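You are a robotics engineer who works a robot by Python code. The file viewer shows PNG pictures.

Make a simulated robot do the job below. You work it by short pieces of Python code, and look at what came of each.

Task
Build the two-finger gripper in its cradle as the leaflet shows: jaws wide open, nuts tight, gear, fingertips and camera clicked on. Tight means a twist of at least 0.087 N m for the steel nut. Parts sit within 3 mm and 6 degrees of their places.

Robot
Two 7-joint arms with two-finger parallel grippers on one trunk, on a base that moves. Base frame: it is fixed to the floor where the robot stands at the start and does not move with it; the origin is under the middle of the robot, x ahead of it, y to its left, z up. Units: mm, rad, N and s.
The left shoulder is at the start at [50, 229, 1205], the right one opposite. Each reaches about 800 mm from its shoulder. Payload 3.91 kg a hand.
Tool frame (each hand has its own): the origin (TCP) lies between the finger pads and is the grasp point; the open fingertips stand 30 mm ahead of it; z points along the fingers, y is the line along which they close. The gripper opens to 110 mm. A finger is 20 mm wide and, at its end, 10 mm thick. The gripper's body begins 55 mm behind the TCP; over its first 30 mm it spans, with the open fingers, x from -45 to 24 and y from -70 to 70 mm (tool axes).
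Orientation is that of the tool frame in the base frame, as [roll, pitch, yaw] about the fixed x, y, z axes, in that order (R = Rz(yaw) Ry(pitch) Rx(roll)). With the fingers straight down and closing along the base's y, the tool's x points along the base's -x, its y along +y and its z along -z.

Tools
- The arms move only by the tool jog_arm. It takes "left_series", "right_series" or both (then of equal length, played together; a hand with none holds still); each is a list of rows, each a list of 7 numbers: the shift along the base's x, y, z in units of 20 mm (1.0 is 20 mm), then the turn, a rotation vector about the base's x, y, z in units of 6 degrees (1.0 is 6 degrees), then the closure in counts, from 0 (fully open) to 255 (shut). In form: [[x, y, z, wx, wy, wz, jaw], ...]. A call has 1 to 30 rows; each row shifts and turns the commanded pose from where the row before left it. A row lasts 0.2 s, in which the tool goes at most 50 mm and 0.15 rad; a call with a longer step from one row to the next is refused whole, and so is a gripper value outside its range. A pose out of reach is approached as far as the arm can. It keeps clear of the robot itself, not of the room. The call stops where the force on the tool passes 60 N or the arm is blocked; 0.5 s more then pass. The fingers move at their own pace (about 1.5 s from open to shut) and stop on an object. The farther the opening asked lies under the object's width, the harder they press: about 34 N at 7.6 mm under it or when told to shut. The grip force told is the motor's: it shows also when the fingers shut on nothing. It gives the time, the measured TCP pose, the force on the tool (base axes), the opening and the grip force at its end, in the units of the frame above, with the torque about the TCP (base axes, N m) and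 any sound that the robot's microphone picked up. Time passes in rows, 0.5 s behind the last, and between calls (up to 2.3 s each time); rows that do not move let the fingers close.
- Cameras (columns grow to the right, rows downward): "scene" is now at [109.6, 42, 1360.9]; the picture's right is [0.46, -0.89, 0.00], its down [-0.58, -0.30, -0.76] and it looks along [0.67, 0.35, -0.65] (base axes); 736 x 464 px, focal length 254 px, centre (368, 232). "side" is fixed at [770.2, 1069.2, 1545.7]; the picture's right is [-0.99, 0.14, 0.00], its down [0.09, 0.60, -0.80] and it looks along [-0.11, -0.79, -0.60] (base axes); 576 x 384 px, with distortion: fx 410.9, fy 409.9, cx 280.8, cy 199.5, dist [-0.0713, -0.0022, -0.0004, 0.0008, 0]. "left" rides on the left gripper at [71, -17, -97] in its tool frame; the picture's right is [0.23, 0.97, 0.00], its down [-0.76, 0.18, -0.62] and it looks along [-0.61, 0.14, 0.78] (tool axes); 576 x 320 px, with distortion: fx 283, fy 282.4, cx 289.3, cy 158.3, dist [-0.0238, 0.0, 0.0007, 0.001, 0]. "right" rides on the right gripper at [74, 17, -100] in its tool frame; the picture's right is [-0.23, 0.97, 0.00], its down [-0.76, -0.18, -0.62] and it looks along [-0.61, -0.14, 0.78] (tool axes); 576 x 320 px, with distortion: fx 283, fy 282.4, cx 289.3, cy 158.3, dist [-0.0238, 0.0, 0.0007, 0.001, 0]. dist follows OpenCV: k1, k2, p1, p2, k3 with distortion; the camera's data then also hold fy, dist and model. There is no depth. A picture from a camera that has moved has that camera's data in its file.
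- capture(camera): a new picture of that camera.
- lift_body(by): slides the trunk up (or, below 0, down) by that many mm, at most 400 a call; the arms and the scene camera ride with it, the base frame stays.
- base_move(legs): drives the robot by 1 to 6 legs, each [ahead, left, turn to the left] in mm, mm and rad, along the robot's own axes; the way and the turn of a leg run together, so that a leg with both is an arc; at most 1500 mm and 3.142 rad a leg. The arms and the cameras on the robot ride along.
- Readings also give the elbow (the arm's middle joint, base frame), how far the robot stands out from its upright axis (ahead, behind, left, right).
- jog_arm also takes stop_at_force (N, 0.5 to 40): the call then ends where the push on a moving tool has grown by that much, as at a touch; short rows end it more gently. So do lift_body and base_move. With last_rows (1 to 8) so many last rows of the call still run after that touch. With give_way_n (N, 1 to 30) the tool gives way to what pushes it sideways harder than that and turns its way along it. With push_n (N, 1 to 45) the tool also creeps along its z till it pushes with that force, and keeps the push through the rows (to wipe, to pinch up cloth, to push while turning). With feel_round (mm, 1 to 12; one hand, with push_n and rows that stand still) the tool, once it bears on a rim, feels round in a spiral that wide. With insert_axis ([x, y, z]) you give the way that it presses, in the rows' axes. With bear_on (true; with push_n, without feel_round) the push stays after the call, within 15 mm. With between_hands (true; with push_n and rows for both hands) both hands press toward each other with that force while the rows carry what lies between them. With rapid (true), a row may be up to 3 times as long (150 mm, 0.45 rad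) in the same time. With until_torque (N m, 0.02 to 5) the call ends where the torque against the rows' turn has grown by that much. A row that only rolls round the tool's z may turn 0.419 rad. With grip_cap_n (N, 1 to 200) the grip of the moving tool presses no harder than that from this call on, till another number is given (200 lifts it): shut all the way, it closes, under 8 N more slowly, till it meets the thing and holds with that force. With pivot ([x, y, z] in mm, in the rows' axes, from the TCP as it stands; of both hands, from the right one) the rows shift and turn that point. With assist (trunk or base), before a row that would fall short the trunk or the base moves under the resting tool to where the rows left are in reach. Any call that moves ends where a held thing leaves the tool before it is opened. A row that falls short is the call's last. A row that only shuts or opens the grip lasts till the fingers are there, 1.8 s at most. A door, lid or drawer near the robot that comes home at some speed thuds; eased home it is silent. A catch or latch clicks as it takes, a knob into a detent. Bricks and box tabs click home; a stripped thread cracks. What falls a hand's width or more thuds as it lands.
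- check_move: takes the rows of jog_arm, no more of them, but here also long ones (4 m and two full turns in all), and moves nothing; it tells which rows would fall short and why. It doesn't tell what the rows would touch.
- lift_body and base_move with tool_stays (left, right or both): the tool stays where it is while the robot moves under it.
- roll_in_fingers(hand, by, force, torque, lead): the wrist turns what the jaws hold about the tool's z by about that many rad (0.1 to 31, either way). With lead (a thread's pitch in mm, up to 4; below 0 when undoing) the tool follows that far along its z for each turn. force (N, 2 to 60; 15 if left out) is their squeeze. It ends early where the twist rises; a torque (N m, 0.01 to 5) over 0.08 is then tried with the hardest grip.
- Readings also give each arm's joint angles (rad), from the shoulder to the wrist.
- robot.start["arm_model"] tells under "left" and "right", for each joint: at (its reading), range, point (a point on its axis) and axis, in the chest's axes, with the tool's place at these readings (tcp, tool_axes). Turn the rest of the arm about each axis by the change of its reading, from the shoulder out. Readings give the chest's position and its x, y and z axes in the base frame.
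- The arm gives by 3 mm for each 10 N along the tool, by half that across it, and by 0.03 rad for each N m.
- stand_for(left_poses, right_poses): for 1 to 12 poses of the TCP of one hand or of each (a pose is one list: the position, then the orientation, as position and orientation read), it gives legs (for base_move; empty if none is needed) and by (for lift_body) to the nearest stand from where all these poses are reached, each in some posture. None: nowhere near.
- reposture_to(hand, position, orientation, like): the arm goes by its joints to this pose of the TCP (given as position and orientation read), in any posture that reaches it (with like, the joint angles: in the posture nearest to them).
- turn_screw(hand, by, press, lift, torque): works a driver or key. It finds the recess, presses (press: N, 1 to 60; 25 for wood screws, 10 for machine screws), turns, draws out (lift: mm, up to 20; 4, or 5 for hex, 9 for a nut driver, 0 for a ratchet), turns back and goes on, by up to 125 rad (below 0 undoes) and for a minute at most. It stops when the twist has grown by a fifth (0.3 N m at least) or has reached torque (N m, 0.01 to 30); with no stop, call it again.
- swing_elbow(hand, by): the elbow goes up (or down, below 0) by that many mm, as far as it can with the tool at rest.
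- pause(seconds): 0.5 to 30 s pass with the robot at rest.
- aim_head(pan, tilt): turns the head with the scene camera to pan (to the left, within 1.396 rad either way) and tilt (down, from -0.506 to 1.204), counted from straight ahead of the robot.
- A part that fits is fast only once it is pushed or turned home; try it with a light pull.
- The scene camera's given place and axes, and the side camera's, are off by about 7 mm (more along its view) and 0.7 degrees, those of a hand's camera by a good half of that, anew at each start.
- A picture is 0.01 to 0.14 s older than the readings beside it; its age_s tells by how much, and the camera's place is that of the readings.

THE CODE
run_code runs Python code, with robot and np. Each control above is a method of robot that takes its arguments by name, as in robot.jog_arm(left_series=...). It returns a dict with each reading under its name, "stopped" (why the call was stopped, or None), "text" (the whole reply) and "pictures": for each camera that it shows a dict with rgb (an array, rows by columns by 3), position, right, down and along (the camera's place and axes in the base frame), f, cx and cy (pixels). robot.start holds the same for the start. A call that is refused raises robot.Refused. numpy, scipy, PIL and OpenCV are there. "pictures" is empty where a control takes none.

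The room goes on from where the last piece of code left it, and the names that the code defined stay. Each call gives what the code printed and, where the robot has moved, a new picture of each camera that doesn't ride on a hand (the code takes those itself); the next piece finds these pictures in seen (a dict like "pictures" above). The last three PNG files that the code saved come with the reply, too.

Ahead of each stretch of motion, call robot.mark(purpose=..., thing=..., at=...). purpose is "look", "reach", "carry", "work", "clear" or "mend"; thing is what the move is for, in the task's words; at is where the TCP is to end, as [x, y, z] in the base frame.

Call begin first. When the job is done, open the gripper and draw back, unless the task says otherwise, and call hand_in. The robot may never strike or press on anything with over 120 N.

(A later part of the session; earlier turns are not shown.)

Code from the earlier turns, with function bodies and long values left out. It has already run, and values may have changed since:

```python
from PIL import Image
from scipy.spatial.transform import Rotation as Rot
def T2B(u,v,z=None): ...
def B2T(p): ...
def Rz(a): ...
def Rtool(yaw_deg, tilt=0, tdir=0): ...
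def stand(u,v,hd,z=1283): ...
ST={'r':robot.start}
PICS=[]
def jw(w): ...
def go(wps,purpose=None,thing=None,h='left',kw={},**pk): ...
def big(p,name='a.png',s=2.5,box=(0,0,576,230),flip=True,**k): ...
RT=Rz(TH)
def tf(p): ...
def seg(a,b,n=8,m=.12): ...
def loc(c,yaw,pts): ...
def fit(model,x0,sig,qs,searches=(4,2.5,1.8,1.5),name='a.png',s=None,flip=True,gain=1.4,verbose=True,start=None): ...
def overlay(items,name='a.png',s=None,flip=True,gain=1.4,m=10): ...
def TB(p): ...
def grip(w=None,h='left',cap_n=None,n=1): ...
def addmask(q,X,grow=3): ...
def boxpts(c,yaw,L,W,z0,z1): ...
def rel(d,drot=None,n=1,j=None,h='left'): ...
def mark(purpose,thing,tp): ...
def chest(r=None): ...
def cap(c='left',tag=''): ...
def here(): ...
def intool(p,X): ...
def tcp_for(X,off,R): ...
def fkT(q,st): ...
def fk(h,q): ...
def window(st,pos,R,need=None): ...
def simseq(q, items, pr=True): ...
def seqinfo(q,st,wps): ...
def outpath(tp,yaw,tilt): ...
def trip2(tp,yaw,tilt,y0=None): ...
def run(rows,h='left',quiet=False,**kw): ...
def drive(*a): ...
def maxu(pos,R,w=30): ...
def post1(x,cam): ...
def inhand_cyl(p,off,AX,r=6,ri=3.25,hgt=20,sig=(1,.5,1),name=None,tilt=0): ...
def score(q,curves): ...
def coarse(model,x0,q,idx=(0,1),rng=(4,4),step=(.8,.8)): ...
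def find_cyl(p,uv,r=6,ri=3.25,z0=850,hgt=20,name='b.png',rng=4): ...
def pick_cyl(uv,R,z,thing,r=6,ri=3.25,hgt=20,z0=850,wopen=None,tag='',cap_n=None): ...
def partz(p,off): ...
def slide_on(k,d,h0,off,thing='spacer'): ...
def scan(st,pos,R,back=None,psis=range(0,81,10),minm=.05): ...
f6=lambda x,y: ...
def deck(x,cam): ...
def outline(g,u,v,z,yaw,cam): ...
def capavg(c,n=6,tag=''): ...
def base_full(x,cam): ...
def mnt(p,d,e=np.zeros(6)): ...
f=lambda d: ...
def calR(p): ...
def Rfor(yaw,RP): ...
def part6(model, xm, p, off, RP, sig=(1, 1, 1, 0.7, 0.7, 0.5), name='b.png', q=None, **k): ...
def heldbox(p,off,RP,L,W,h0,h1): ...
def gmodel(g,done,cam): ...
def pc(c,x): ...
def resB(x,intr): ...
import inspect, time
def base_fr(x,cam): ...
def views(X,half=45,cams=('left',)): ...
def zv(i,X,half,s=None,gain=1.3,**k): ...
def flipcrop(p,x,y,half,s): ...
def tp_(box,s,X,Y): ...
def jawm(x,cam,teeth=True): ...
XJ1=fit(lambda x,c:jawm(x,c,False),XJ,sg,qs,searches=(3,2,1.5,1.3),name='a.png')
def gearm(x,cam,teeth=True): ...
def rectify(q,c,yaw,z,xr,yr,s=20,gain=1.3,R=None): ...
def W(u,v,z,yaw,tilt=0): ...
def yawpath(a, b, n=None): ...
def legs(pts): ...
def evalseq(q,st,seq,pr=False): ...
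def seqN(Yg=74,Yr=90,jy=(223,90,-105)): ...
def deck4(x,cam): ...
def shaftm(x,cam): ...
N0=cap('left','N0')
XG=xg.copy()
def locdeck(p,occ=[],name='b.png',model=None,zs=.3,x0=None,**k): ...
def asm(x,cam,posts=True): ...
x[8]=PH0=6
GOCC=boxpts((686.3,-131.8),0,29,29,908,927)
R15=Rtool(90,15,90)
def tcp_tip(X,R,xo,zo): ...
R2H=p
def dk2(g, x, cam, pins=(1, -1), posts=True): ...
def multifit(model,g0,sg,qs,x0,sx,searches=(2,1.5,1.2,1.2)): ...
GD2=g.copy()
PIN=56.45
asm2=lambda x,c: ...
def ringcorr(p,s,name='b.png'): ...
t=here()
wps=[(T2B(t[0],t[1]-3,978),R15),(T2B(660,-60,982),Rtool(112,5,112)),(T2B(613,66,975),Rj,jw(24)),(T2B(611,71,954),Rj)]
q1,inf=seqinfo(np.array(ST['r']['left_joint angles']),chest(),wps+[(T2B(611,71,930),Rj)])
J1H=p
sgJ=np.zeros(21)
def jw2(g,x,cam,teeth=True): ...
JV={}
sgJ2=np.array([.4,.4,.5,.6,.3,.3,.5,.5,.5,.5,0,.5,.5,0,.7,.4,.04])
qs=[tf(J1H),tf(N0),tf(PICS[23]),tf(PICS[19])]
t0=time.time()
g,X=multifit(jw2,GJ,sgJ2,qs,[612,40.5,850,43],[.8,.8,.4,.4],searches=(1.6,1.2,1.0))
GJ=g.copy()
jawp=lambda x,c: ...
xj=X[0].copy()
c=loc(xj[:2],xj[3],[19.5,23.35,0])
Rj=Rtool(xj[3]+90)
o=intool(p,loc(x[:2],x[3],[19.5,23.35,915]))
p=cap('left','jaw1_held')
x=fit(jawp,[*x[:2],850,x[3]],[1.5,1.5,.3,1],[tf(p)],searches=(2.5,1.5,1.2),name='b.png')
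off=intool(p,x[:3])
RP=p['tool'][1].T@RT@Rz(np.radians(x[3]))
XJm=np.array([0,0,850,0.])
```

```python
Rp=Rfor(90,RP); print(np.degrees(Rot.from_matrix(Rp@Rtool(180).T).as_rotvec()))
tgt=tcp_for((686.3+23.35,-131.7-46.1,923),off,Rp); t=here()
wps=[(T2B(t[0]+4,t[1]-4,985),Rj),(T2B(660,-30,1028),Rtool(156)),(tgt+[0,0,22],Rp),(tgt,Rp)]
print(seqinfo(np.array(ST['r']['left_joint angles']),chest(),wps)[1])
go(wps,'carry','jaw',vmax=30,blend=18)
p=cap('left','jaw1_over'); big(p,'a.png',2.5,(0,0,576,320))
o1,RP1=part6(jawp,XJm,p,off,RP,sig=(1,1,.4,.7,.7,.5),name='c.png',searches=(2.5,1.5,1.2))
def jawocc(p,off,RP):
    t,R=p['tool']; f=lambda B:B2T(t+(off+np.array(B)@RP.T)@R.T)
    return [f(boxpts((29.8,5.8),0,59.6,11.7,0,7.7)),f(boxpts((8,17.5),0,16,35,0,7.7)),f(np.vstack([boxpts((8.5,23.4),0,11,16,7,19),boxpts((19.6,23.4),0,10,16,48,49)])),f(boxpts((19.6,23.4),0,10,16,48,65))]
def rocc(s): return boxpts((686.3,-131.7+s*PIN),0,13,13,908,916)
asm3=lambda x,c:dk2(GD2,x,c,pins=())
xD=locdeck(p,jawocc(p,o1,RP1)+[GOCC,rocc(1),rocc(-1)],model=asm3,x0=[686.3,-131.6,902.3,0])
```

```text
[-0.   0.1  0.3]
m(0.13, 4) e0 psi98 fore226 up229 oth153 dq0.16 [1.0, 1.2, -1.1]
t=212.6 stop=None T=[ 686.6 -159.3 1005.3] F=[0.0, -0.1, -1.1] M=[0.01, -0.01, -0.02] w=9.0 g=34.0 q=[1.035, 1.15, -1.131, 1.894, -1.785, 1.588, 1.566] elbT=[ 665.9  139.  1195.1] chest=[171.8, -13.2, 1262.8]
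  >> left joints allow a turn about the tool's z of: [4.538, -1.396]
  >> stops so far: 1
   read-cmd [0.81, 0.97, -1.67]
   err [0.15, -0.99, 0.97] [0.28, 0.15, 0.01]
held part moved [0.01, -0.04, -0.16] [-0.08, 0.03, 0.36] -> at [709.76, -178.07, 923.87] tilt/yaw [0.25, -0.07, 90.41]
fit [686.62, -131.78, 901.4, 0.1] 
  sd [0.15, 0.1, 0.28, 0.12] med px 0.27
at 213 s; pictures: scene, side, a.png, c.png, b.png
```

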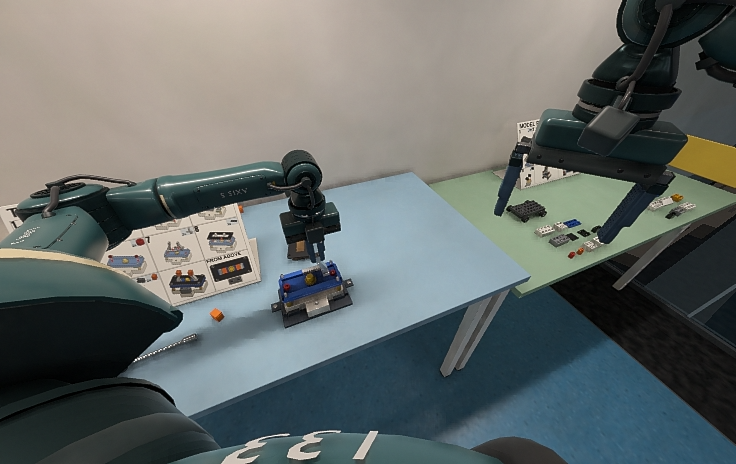

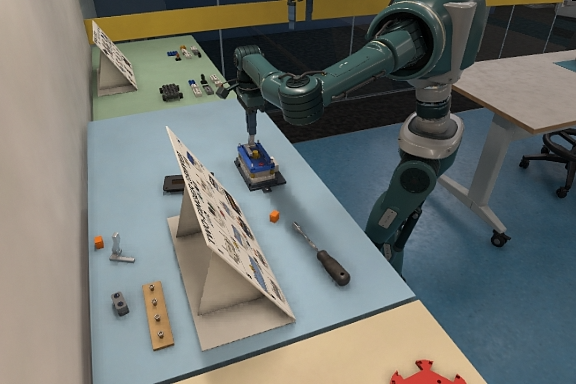

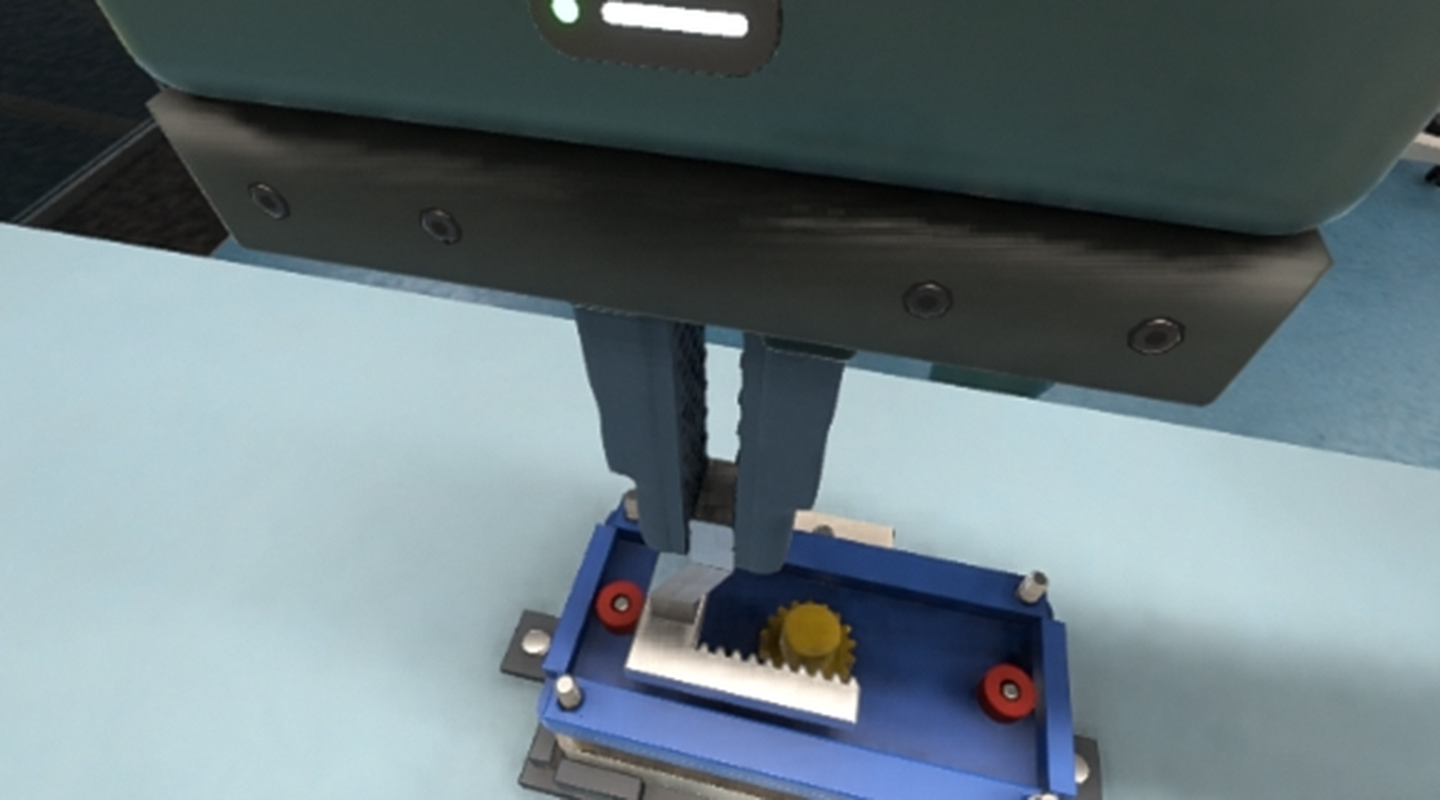

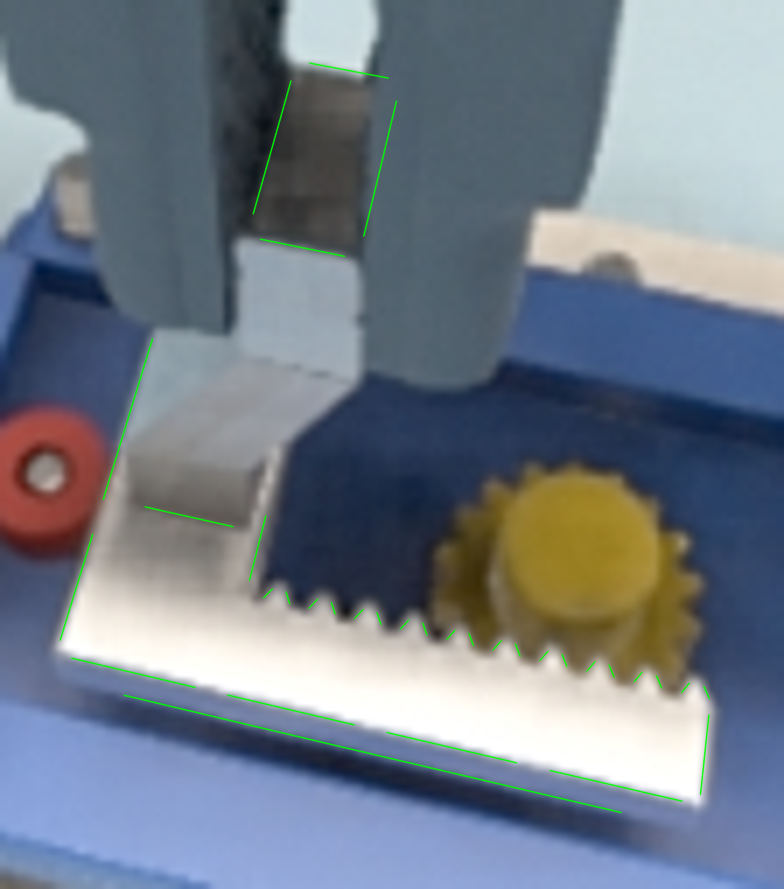

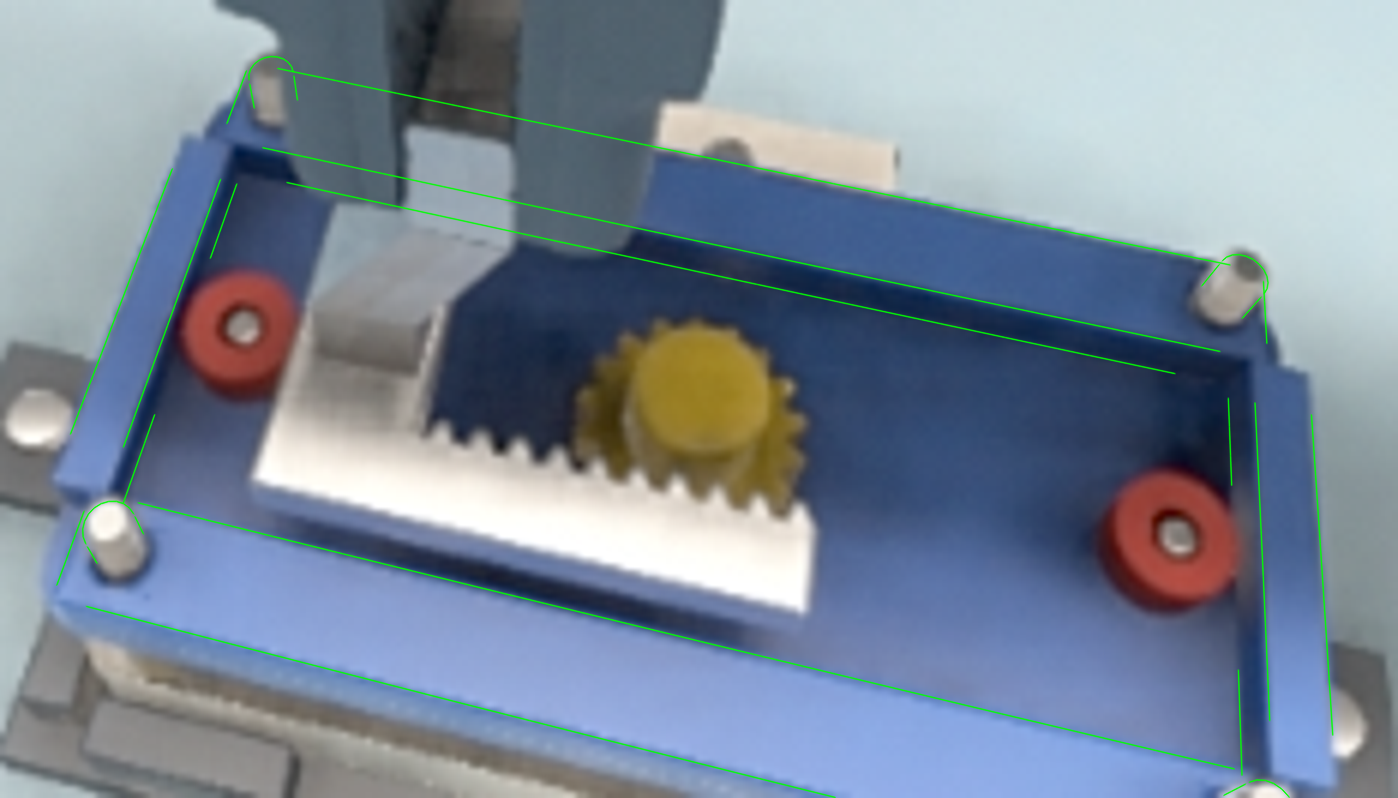

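```python
def jawcorr(p,s,off,RP,extra=[],name='b.png',gname='a.png',back=23.3):
    # s=-1 right jaw, +1 left jaw
    oc=jawocc(p,off,RP); t,R=p['tool']; O=partz(p,off); Rw=RT.T@R@RP; yj=np.degrees(np.arctan2(Rw[1,0],Rw[0,0]))
    xD=locdeck(p,oc+[GOCC,rocc(1),rocc(-1)]+extra,model=asm3,x0=[686.3,-131.6,902.2,0],name=name,verbose=False)
    q=tf(p)
    for o in oc+extra: addmask(q,o,1)
    x=XG.copy(); x[:3]=xD[0]-.2,xD[1]-.4,xD[2]+5.8; x[8]=PH0
    xg=fit(gearm,x,[1,1,0,0,0,0,0,0,4],[q],searches=(1.5,1.2,1.0),name=gname,verbose=False)
    ph=xg[8]-xD[3]; e=44.7+(10-ph)*.218
    want=loc(xD[:2],xD[3],[-s*back,0,0])[:2]+[0,xg[1]-xD[1]+s*e]
    dy=(xD[3]-s*90-yj+180)%360-180; mid=O+Rw@[30,0,0]
    d=want-O[:2]; du=loc(xD[:2],xD[3],[-s*back,s*(e-30),0])[0]-mid[0]
    print('deck',xD.round(2),'gear rel',(xg[:2]-xD[:2]).round(2),'phase',round(ph,2),'e',round(e,2),'| jaw rel',(O[:2]-xD[:2]).round(2),'h',round(O[2]-xD[2]-5.7,2),'corr mid',round(du,2),round(d[1],2),'yaw',round(dy,2),'tilt',np.degrees([Rw[2,0],Rw[2,1]]).round(2))
    return np.array([du,d[1]]),dy,O[2]-xD[2]-5.7
PH0=5.8; off,RP=o1,RP1
d,dy,h=jawcorr(p,-1,off,RP,name=None)
```

```text
deck [ 686.6 -131.8  901.4    0.1] gear rel [-0.6 -0.7] phase 6.08 e 45.56 | jaw rel [ 23.1 -46.3] h 16.74 corr mid 0.42 0.09 yaw -0.3 tilt [0.2 0.1]
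at 213 s; pictures: a.png
```

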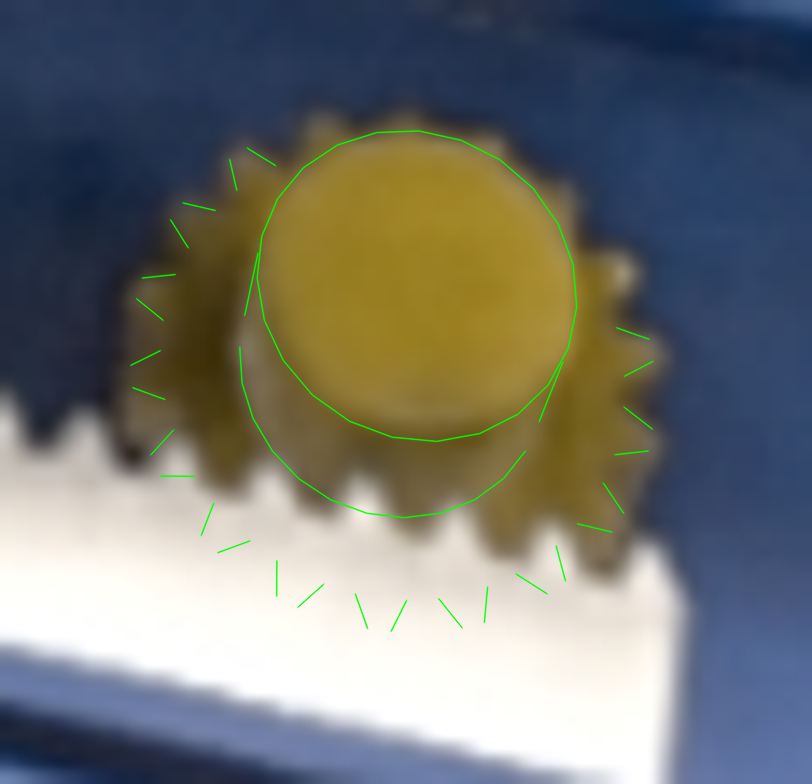

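```python
t=here(); mark('carry','jaw',(t[0]+d[0],t[1]+d[1],t[2]-h))
run(rel((.2,0,-(h-10.8)),drot=(0,0,dy),n=2))
p=cap('left','jaw1_over2'); d,dy,h=jawcorr(p,-1,off,RP,name=None,gname=None)
r=run(rel((d[0]-s_*0 if False else d[0],d[1],-.8),drot=(0,0,dy*.7))+rel((0,0,-(h+.7)),n=9),stop_at_force=5,give_way_n=2)
p=cap('left','jaw1_in'); o1,RP1=part6(jawp,XJm,p,off,RP,sig=(1,1,.4,.7,.7,.5),name=None,searches=(2.5,1.5,1.2)); d,dy,h=jawcorr(p,-1,o1,RP1,name=None,gname=None)
Image.fromarray(zv(tf(p),(690,-145,912),(95,55),7)).save('a.png')
```

```text
t=213.5 stop=None T=[ 686.7 -159.5  999.5] F=[-0.5, 0.6, -1.1] M=[-0.03, 0.02, -0.02] w=9.0 g=33.6 q=[1.026, 1.147, -1.138, 1.888, -1.794, 1.576, 1.557] elbT=[ 664.8  140.1 1194.6] chest=[171.8, -13.2, 1262.8]
  >> left joints allow a turn about the tool's z of: [4.538, -1.396]
  >> stops so far: 1
   read-cmd [0.76, 0.73, -1.52]
deck [ 686.3 -131.8  900.6    0.1] gear rel [-0.5 -0.5] phase 5.73 e 45.63 | jaw rel [ 22.6 -47.1] h 11.21 corr mid 0.68 0.99 yaw 0.31 tilt [0.2 0.2]
t=215.8 stop=stopped in row 10 (left hand): the force on the tool changed by as much as was asked; the commanded pose now lies on the row's line, as far along as the tool got T=[ 687.  -159.5  990.4] F=[1.2, 1.1, 0.6] M=[0.03, -0.04, 0.02] w=9.0 g=34.6 q=[1.007, 1.148, -1.145, 1.883, -1.808, 1.553, 1.56] elbT=[ 662.3  140.9 1189.4] chest=[171.8, -13.2, 1262.8]
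  >> left joints allow a turn about the tool's z of: [4.538, -1.396]
  >> stops so far: 1
  >> stopped in row 10 (left hand): the force on the tool changed by as much as was asked; the commanded pose now lies on the row's line, as far along as the tool got
held part moved [-0.18, -0.01, -0.07] [-0.23, 0.18, 0.06] -> at [709.73, -177.93, 908.83] tilt/yaw [-0.01, 0.29, 90.39]
deck [ 686.6 -132.4  901.6    0.1] gear rel [-0.4 -0.4] phase 5.51 e 45.68 | jaw rel [ 23.1 -45.5] h 1.57 corr mid 0.45 -0.56 yaw -0.31 tilt [-0.2  0.2]
 (174, 12, 364, 122) 7
at 216 s; pictures: scene, side, a.png
```

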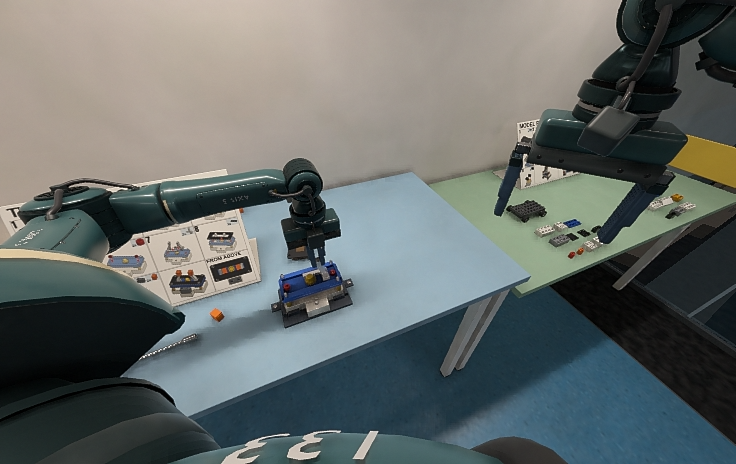

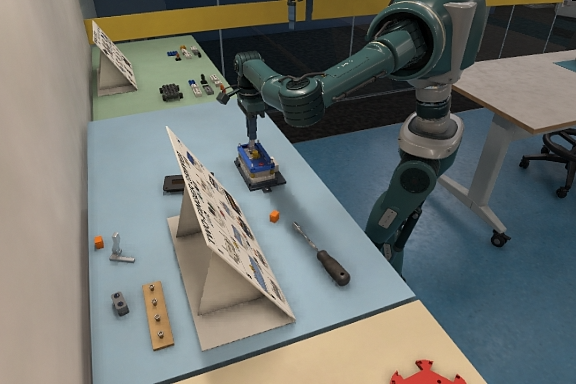

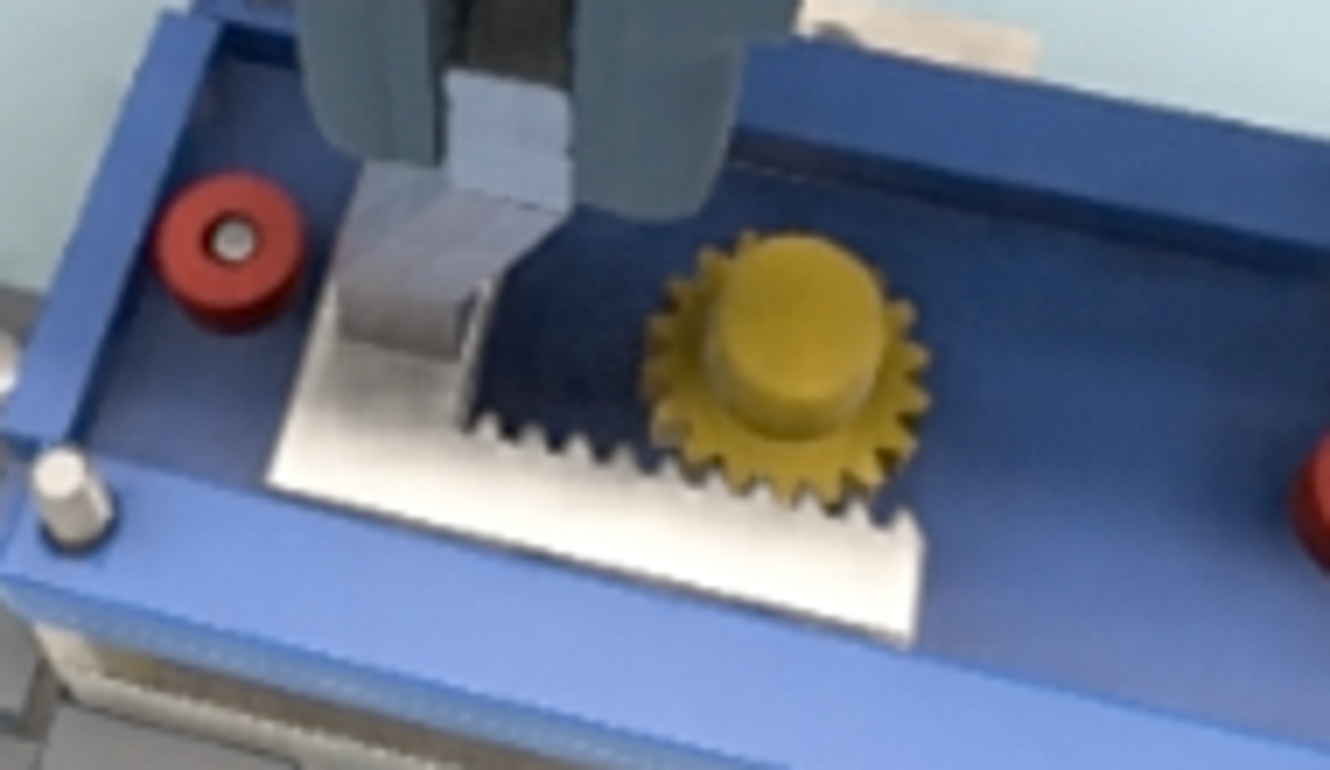

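```python
t=here(); mark('work','jaw',(t[0],t[1]-.9,t[2]-.5))
r=run(rel((0,-1.0,-.8),n=2),stop_at_force=5)
p=cap('left','jaw1_in2'); o1,RP1=part6(jawp,XJm,p,off,RP,sig=(1,1,.4,.7,.7,.5),name=None,searches=(2.5,1.5,1.2)); d,dy,h=jawcorr(p,-1,o1,RP1,name=None,gname=None)
mark('clear','jaw',here()); grip(20)
p=cap('left','jaw1_rel'); o1,RP1=part6(jawp,XJm,p,o1,RP1,sig=(1,1,1,.7,.7,.5),name=None,searches=(2.5,1.5,1.2)); d,dy,h=jawcorr(p,-1,o1,RP1,name=None,gname=None)
Image.fromarray(zv(tf(p),(690,-145,912),(95,55),7)).save('a.png')
qs=[tf(PICS[38]),tf(R2H),tf(PICS[32])]
x0=np.array([1122,97,850,153.]); 
for q in qs[:2]:
    x=coarse(jawp,x0,q,idx=(0,1,3),rng=(5,5,6),step=(1.25,1.25,2)); print(x)
xj2=fit(jawp,x,[3,3,0,3],qs[:2],searches=(2.5,1.5,1.2),name='b.png')
```

```text
t=216.4 stop=None T=[ 688.1 -159.1  989.9] F=[0.0, -0.5, 1.3] M=[0.0, 0.0, -0.02] w=9.0 g=33.7 q=[1.007, 1.147, -1.143, 1.878, -1.808, 1.553, 1.557] elbT=[ 661.4  138.4 1192.2] chest=[171.7, -13.2, 1262.8]
  >> left joints allow a turn about the tool's z of: [4.538, -1.396]
  >> stops so far: 1
   read-cmd [1.51, 0.39, 0.29]
held part moved [-0.11, -0.03, -0.07] [-0.17, 0.02, 0.04] -> at [710.62, -178.11, 908.65] tilt/yaw [0.03, 0.22, 90.35]
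deck [ 686.8 -132.4  901.4    0.1] gear rel [-0.4 -0.4] phase 5.44 e 45.69 | jaw rel [ 23.9 -45.7] h 1.58 corr mid -0.38 -0.34 yaw -0.3 tilt [-0.1  0.2]
t=217.0 stop=None T=[ 687.4 -160.4  990.6] F=[0.0, 0.1, -0.2] M=[-0.01, 0.01, -0.01] w=19.5 g=0.1 q=[1.009, 1.145, -1.143, 1.878, -1.808, 1.553, 1.559] elbT=[ 661.4  138.4 1192.2] chest=[171.8, -13.2, 1262.8]
  >> left joints allow a turn about the tool's z of: [4.538, -1.396]
  >> stops so far: 1
   read-cmd [0.8, -0.88, 0.99]
held part moved [-0.16, 0.24, -0.41] [0.29, 0.06, -0.02] -> at [710.02, -179.1, 908.45] tilt/yaw [0.28, 0.01, 90.33]
deck [ 686.2 -132.9  901.5    0.1] gear rel [-0.3 -0.5] phase 5.67 e 45.64 | jaw rel [ 23.8 -46.2] h 1.21 corr mid -0.29 0.07 yaw -0.24 tilt [0.2 0.2]
 (172, 12, 362, 122) 7
[1124.5   98.2  850.   153. ]
[1125.8   97.   850.   149. ]
fit [1125.92, 97.29, 850.0, 149.35] 
  sd [0.29, 0.25, 0.0, 0.04] med px 0.26
at 217 s; pictures: scene, side, a.png, b.png
```

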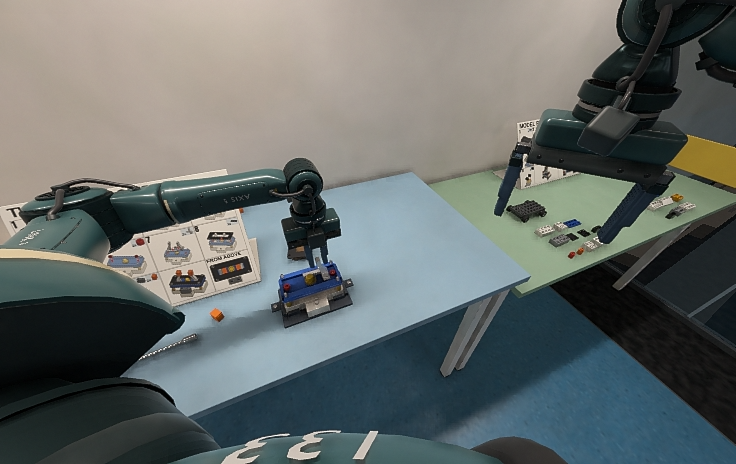

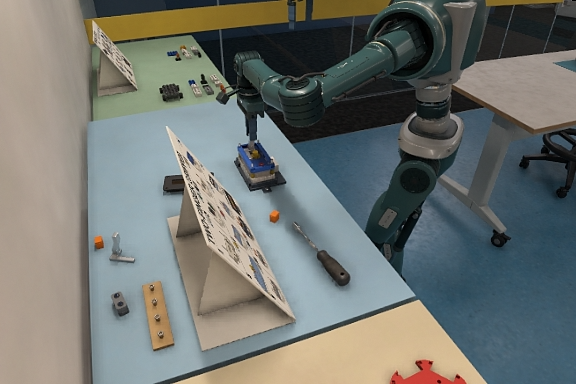

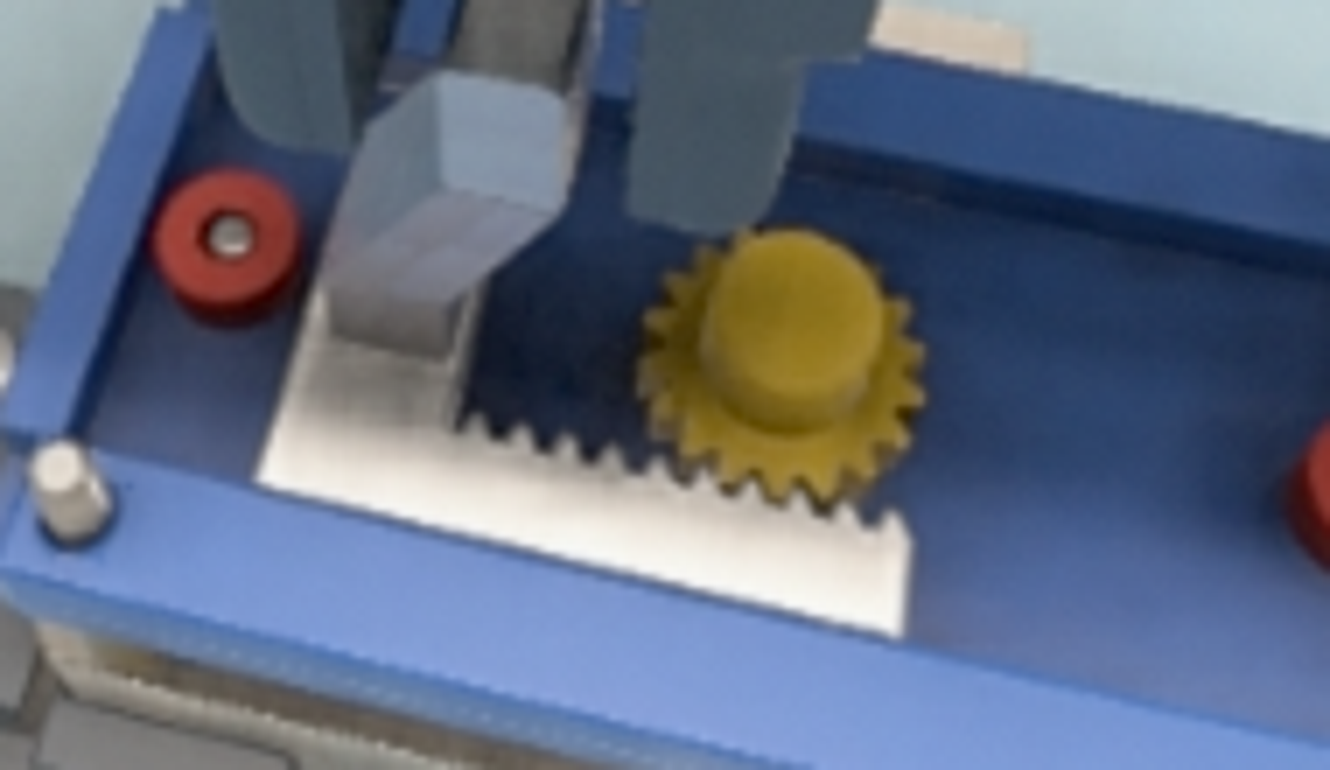

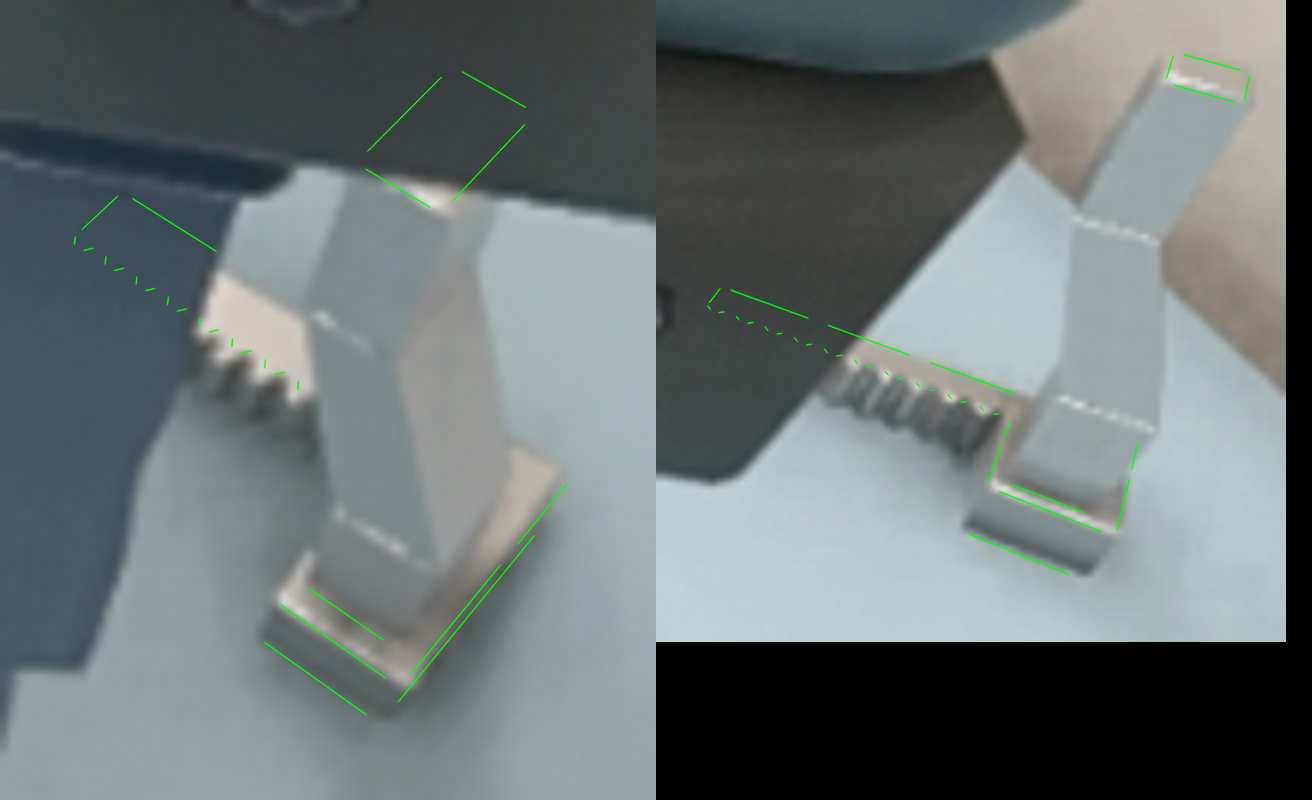

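```python
qnow=np.array(ST['r']['left_joint angles']); qup,inf=seqinfo(qnow,chest(),[W(687,-160,1025,180)]); print(inf)
J2=(1096.3,87.1)
def seqJ(y,tl,yp,mid=None):
    ym=mid if mid is not None else (180+y)/2
    return [('out',[(860,-170,1030,180+(ym-180)*.5,0),(1030,-90,1010,ym,tl*.5),(J2[0]-5,J2[1]-25,985,y,tl),(J2[0],J2[1],955,y,tl),(J2[0],J2[1],931,y,tl)]),
            ('back',[(J2[0]-5,J2[1]-10,990,y,tl),(1040,-90,1030,(y+yp)/2,tl),(860,-130,1040,yp,tl),(686,-105,1030,yp,tl),(686,-105,989,yp,tl)])]
for stn in[(309,200,-90),(309,150,-80),(309,222,-72)]:
  st=stand(*stn,1262); print(stn)
  for y,yp in[(330,90),(-30,90),(240,0),(60,180),(150,270)]:
    for tl in(0,):
        print(' ',y,tl,'maxu',round(maxu(*W(*J2,931,y,tl)))); evalseq(qup,st,seqJ(y,tl,yp),True)
```

```text
m(0.38, 6) e0 psi99 fore227 up229 oth169 dq0.03 [1.1, 1.2, -1.1]
(309, 200, -90)
  330 0 maxu 1153
   out: m(0.01, 7) e0 psi21 fore75 up98 wr77 body36 cam35 tips108 dq0.34 [0.2, 1.7, -1.4, 0.8, -0.4, 1.0, 2.9]
   back: m(0.04, 7) e0 psi80 fore85 up126 wr67 body10 cam58 tips96 dq0.15 [0.3, 1.6, -0.6, 2.2, -1.8, 1.3, 0.7]
  -30 0 maxu 1153
   out: m(0.0, 7) e52 psi105 fore-19 up67 wr77 body30 cam37 tips120 dq0.93 [2.6, 2.0, -2.4, 0.8, -1.9, 1.5, -3.0]
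   back: m(0.0, 7) e19 psi82 fore-5 up71 wr66 body6 cam30 tips87 dq0.49 [1.9, 1.6, -2.2, 2.2, -1.8, 1.3, 0.7]
  240 0 maxu 1171
   out: m(0.39, 6) e0 psi32 fore71 up98 wr78 body33 cam77 tips103 dq0.14 [0.8, 1.7, -1.9, 0.8, -0.7, 1.0, 1.4]
   back: m(0.28, 4) e0 psi81 fore80 up122 wr67 body14 cam147 tips77 dq0.14 [0.9, 1.6, -1.2, 2.2, -1.8, 1.3, -0.9]
  60 0 maxu 1171
   out: m(0.39, 6) e0 psi34 fore71 up99 wr77 body37 cam111 tips116 dq0.24 [0.9, 1.7, -1.9, 0.8, -0.7, 1.0, -1.7]
   back: m(0.28, 4) e0 psi81 fore79 up122 wr66 body5 cam76 tips78 dq0.20 [0.8, 1.6, -1.1, 2.2, -1.8, 1.3, 2.2]
  150 0 maxu 1191
   out: m(0.39, 6) e0 psi33 fore71 up98 wr78 body20 cam116 tips108 dq0.17 [0.9, 1.7, -1.9, 0.8, -0.7, 1.0, -0.2]
   back: m(0.0, 2) e15 psi12 fore79 up131 wr66 body17 cam12 tips87 dq0.86 [-0.6, 2.6, -0.4, 2.2, -0.5, 0.3, 3.0]
(309, 150, -80)
  330 0 maxu 1153
   out: m(0.01, 7) e0 psi34 fore74 up83 wr77 body37 cam35 tips107 dq0.71 [-0.4, 1.7, -0.6, 0.8, -0.7, 1.0, 3.0]
   back: m(0.02, 7) e0 psi55 fore86 up149 wr67 body10 cam58 tips96 dq0.15 [-0.7, 2.1, 0.2, 2.3, -1.6, 0.9, 0.7]
  -30 0 maxu 1153
   out: m(0.0, 1) e121 psi113 fore-1 up65 wr77 body31 cam38 tips120 dq0.80 [2.9, 2.0, -2.6, 0.9, -2.0, 1.5, -3.0]
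   back: m(0.0, 7) e24 psi76 fore17 up71 wr66 body7 cam31 tips87 dq0.57 [2.0, 1.4, -2.4, 2.3, -1.7, 1.2, 0.7]
  240 0 maxu 1171
   out: m(0.39, 6) e0 psi48 fore66 up83 wr78 body33 cam76 tips103 dq0.13 [0.7, 1.6, -1.5, 0.8, -1.0, 1.1, 1.5]
   back: m(0.24, 4) e0 psi88 fore74 up93 wr67 body14 cam147 tips77 dq0.14 [0.9, 1.4, -1.1, 2.3, -1.8, 1.4, -0.9]
  60 0 maxu 1171
   out: m(0.39, 6) e0 psi48 fore66 up83 wr78 body37 cam111 tips116 dq0.24 [0.7, 1.6, -1.5, 0.8, -1.0, 1.1, -1.6]
   back: m(0.24, 4) e0 psi88 fore74 up93 wr66 body5 cam76 tips78 dq0.20 [0.9, 1.4, -1.1, 2.3, -1.8, 1.4, 2.2]
  150 0 maxu 1191
   out: m(0.39, 6) e0 psi48 fore66 up83 wr79 body20 cam116 tips108 dq0.17 [0.7, 1.6, -1.5, 0.8, -1.0, 1.1, -0.1]
   back: m(0.0, 2) e63 psi17 fore74 up96 wr66 body17 cam12 tips86 dq2.40 [-0.6, 2.6, -0.3, 2.2, -0.6, 0.3, 3.0]
(309, 222, -72)
  330 0 maxu 1153
   out: m(0.0, 5) e2 psi163 fore-24 up61 wr77 body37 cam35 tips84 dq0.78 [0.7, 0.9, 0.4, 0.6, -2.9, 1.6, 3.0]
   back: m(0.0, 5) e2 psi126 fore-24 up61 wr67 body10 cam58 tips96 dq0.14 [0.6, 0.8, -0.6, 1.9, -2.1, 1.9, 0.4]
  -30 0 maxu 1153
   out: m(0.0, 7) e47 psi92 fore22 up70 wr77 body31 cam38 tips80 dq0.80 [0.6, 1.3, -0.7, 0.7, -1.7, 1.4, -3.0]
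   back: m(0.01, 7) e0 psi124 fore27 up67 wr66 body4 cam30 tips87 dq0.21 [0.7, 0.8, -0.6, 1.9, -2.1, 1.9, 0.4]
  240 0 maxu 1171
   out: m(0.34, 6) e0 psi89 fore25 up71 wr78 body32 cam76 tips82 dq0.15 [0.9, 1.2, -1.0, 0.6, -1.6, 1.3, 1.7]
   back: m(0.35, 6) e0 psi99 fore33 up74 wr67 body14 cam147 tips77 dq0.13 [1.1, 1.0, -1.2, 1.9, -1.8, 1.6, -1.0]
  60 0 maxu 1171
   out: m(0.35, 6) e0 psi84 fore29 up74 wr77 body37 cam97 tips81 dq0.24 [0.9, 1.2, -1.1, 0.6, -1.6, 1.3, -1.5]
   back: m(0.31, 6) e0 psi103 fore38 up73 wr66 body5 cam76 tips78 dq0.22 [1.0, 1.0, -1.1, 1.9, -1.9, 1.6, 2.1]
  150 0 maxu 1191
   out: m(0.35, 6) e0 psi86 fore27 up73 wr78 body22 cam94 tips82 dq0.18 [0.9, 1.2, -1.1, 0.6, -1.6, 1.3, 0.1]
   back: m(0.0, 6) e60 psi158 fore36 up71 wr66 body17 cam12 tips87 dq0.38 [0.3, 0.3, -0.1, 1.9, -2.7, 2.0, 3.0]
at 217 s; pictures: none, as the robot has not moved
```

```python
def Wt(X,yaw,tilt,zo=24): R=Rtool(yaw,tilt,yaw); return (TB(X)-R@np.array([0,0,zo]),R)
for tl in(-10,-15,-20): print(tl,maxu(*Wt((*J2,907),240,tl)))
def seqJ(y,tl,yp):
    return [('out',[(860,-175,1030,200,0),(1030,-100,1010,225,tl*.7),(J2[0]-12,J2[1]-30,985,y,tl),(J2[0]-3,J2[1]-5,955,y,tl),(J2[0]-3,J2[1]-5,931,y,tl)]),
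            ('back',[(J2[0]-8,J2[1]-15,990,y,tl),(1045,-100,1030,y-50,tl),(860,-150,1040,yp+60,tl),(692,-105,1035,yp,tl),(692,-105,989,yp,tl)])]
for stn in[(309,200,-90),(300,190,-85),(290,180,-85),(300,200,-80)]:
  st=stand(*stn,1262); print(stn); evalseq(qup,st,seqJ(240,-15,0),True)
```

```text
-10 1163.6
-15 1160.0
-20 1156.4
(309, 200, -90)
   out: m(0.39, 6) e0 psi40 fore60 up98 wr77 body40 cam73 tips110 dq0.12 [0.7, 1.7, -1.6, 0.9, -1.2, 1.0, 1.8]
   back: m(0.39, 4) e0 psi76 fore68 up135 wr58 body35 cam130 tips121 dq0.12 [0.9, 1.7, -1.3, 2.1, -1.4, 1.1, -1.2]
(300, 190, -85)
   out: m(0.39, 6) e0 psi50 fore52 up96 wr77 body38 cam71 tips109 dq0.12 [0.7, 1.6, -1.4, 0.9, -1.3, 1.1, 1.8]
   back: m(0.44, 4) e0 psi81 fore60 up117 wr58 body35 cam130 tips121 dq0.12 [0.9, 1.6, -1.2, 2.1, -1.5, 1.2, -1.2]
(290, 180, -85)
   out: m(0.39, 6) e0 psi49 fore48 up104 wr77 body38 cam71 tips109 dq0.13 [0.7, 1.6, -1.4, 0.8, -1.3, 1.1, 1.7]
   back: m(0.43, 4) e0 psi79 fore57 up124 wr58 body35 cam130 tips121 dq0.12 [0.9, 1.6, -1.2, 2.1, -1.4, 1.2, -1.3]
(300, 200, -80)
   out: m(0.38, 6) e0 psi66 fore39 up90 wr77 body38 cam72 tips109 dq0.13 [0.7, 1.5, -1.2, 0.8, -1.6, 1.2, 1.8]
   back: m(0.53, 4) e0 psi89 fore47 up93 wr58 body35 cam130 tips121 dq0.11 [0.9, 1.4, -1.1, 2.0, -1.5, 1.3, -1.2]
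at 217 s; pictures: none, as the robot has not moved
```

```python
t=here(); go([W(t[0],t[1],1026,180)+(jw(24),)],'clear','jaw',vmax=20)
p=cap('left','after_jaw1'); AJ1=p; Image.fromarray(zv(tf(p),(690,-145,912),(95,60),7)).save('c.png')
drive(305,200,-90,'reach','jaw')
gp,Rj=Wt((*J2,907),240,-15)
wps=[W(860,-175,1030,200),W(1030,-100,1010,225,-10),(gp+RT@[-7,-20,58],Rj),(gp+RT@[-2,-4,27],Rj)]
q1,inf=seqinfo(np.array(ST['r']['left_joint angles']),chest(),wps+[(gp,Rj)]); print(inf)
```

```text
t=218.3 stop=None T=[ 685.2 -159.6 1024.8] F=[0.1, 0.4, -0.2] M=[-0.03, -0.02, 0.03] w=23.8 g=0.0 q=[1.063, 1.157, -1.105, 1.908, -1.758, 1.632, 1.569] elbT=[ 665.   142.  1198.2] chest=[171.7, -13.2, 1262.8]
  >> left joints allow a turn about the tool's z of: [4.538, -1.396]
  >> stops so far: 1
   read-cmd [-1.47, -0.05, -0.32]
   err [-2.0, 0.35, -1.2] [0.02, 0.06, 0.22]
 (177, -11, 367, 109) 7
base T [308.7 199.7] -88.65 None
t=220.8 stop=None T=[ 646.5 -213.  1024.2] F=[0.7, 0.4, 0.2] M=[-0.02, -0.01, 0.01] w=23.8 g=0.2 q=[1.061, 1.157, -1.105, 1.906, -1.758, 1.632, 1.569] elbT=[ 819.1   32.  1200.3] chest=[259.8, 265.3, 1261.1]
  >> stops so far: 1
m(0.38, 6) e0 psi42 fore60 up93 oth39 dq0.12 [0.7, 1.7, -1.6]
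at 221 s; pictures: scene, side, c.png
```

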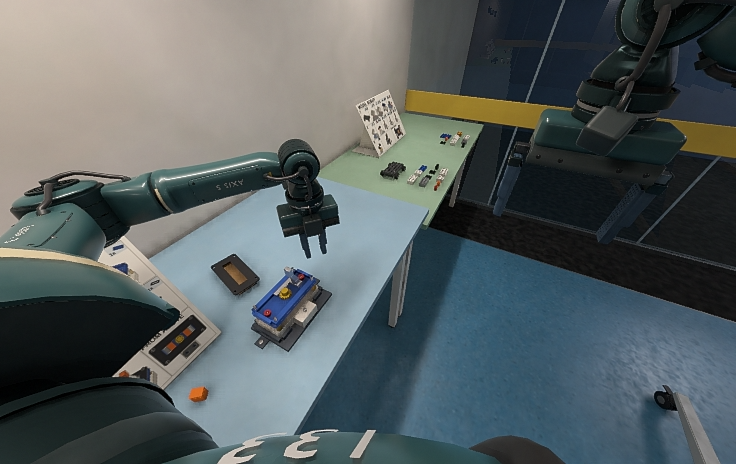

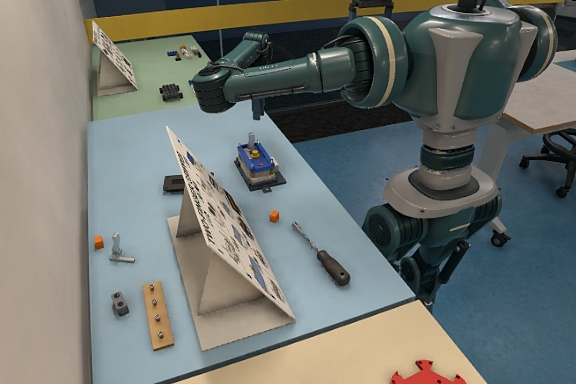

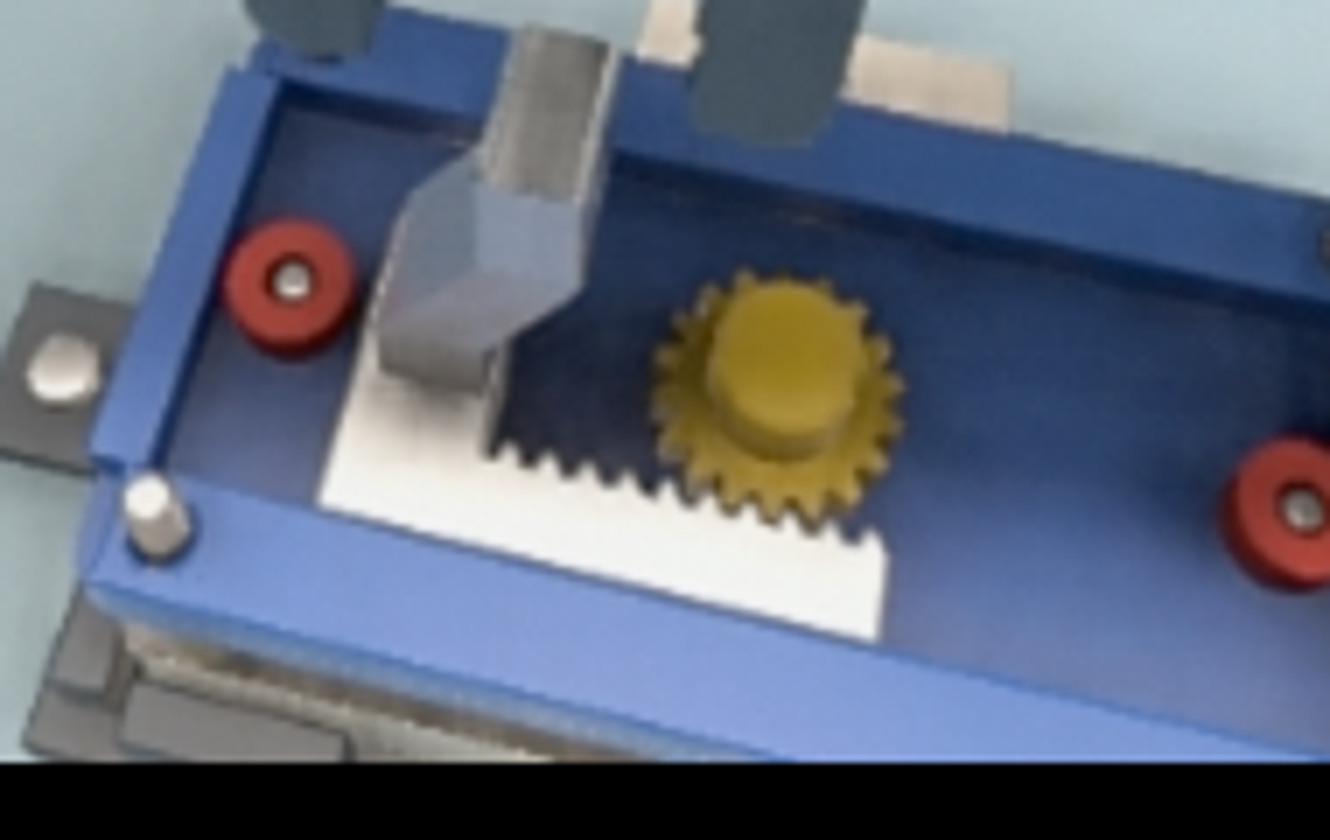

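```python
go(wps,'reach','jaw',vmax=36,blend=25)
p=cap('left','jaw2_hover'); J2H=p; big(p,'a.png',2.5,(0,0,576,320))
q=tf(p); x=coarse(jawp,[1125,97.5,850,150],q,idx=(0,1,3),rng=(3,3,3),step=(1,1,1.5))
xj=fit(jawp,x,[1.5,1.5,.3,1.5],[q],searches=(2,1.5,1.2),name='b.png'); print(intool(p,loc(xj[:2],xj[3],[19.5,23.35,915])))
```

```text
t=225.5 stop=None T=[1090.2   78.2  957.8] F=[-0.4, 0.3, -1.7] M=[0.0, -0.05, -0.03] w=23.8 g=0.1 q=[0.752, 1.749, -1.529, 1.019, -1.281, 1.084, 1.852] elbT=[ 849.4  182.7 1288.6] chest=[257.7, 264.7, 1263.1]
  >> left joints allow a turn about the tool's z of: [4.887, -1.047]
  >> stops so far: 1
   read-cmd [-1.02, 0.47, 0.62]
   err [-1.02, 0.47, 0.62] [0.09, 0.24, -0.01]
fit [1125.14, 98.25, 848.31, 152.5] 
  sd [0.1, 0.24, 0.91, 0.38] med px 0.2
[-1.3  2.5 44. ]
at 225 s; pictures: scene, side, a.png, b.png
```

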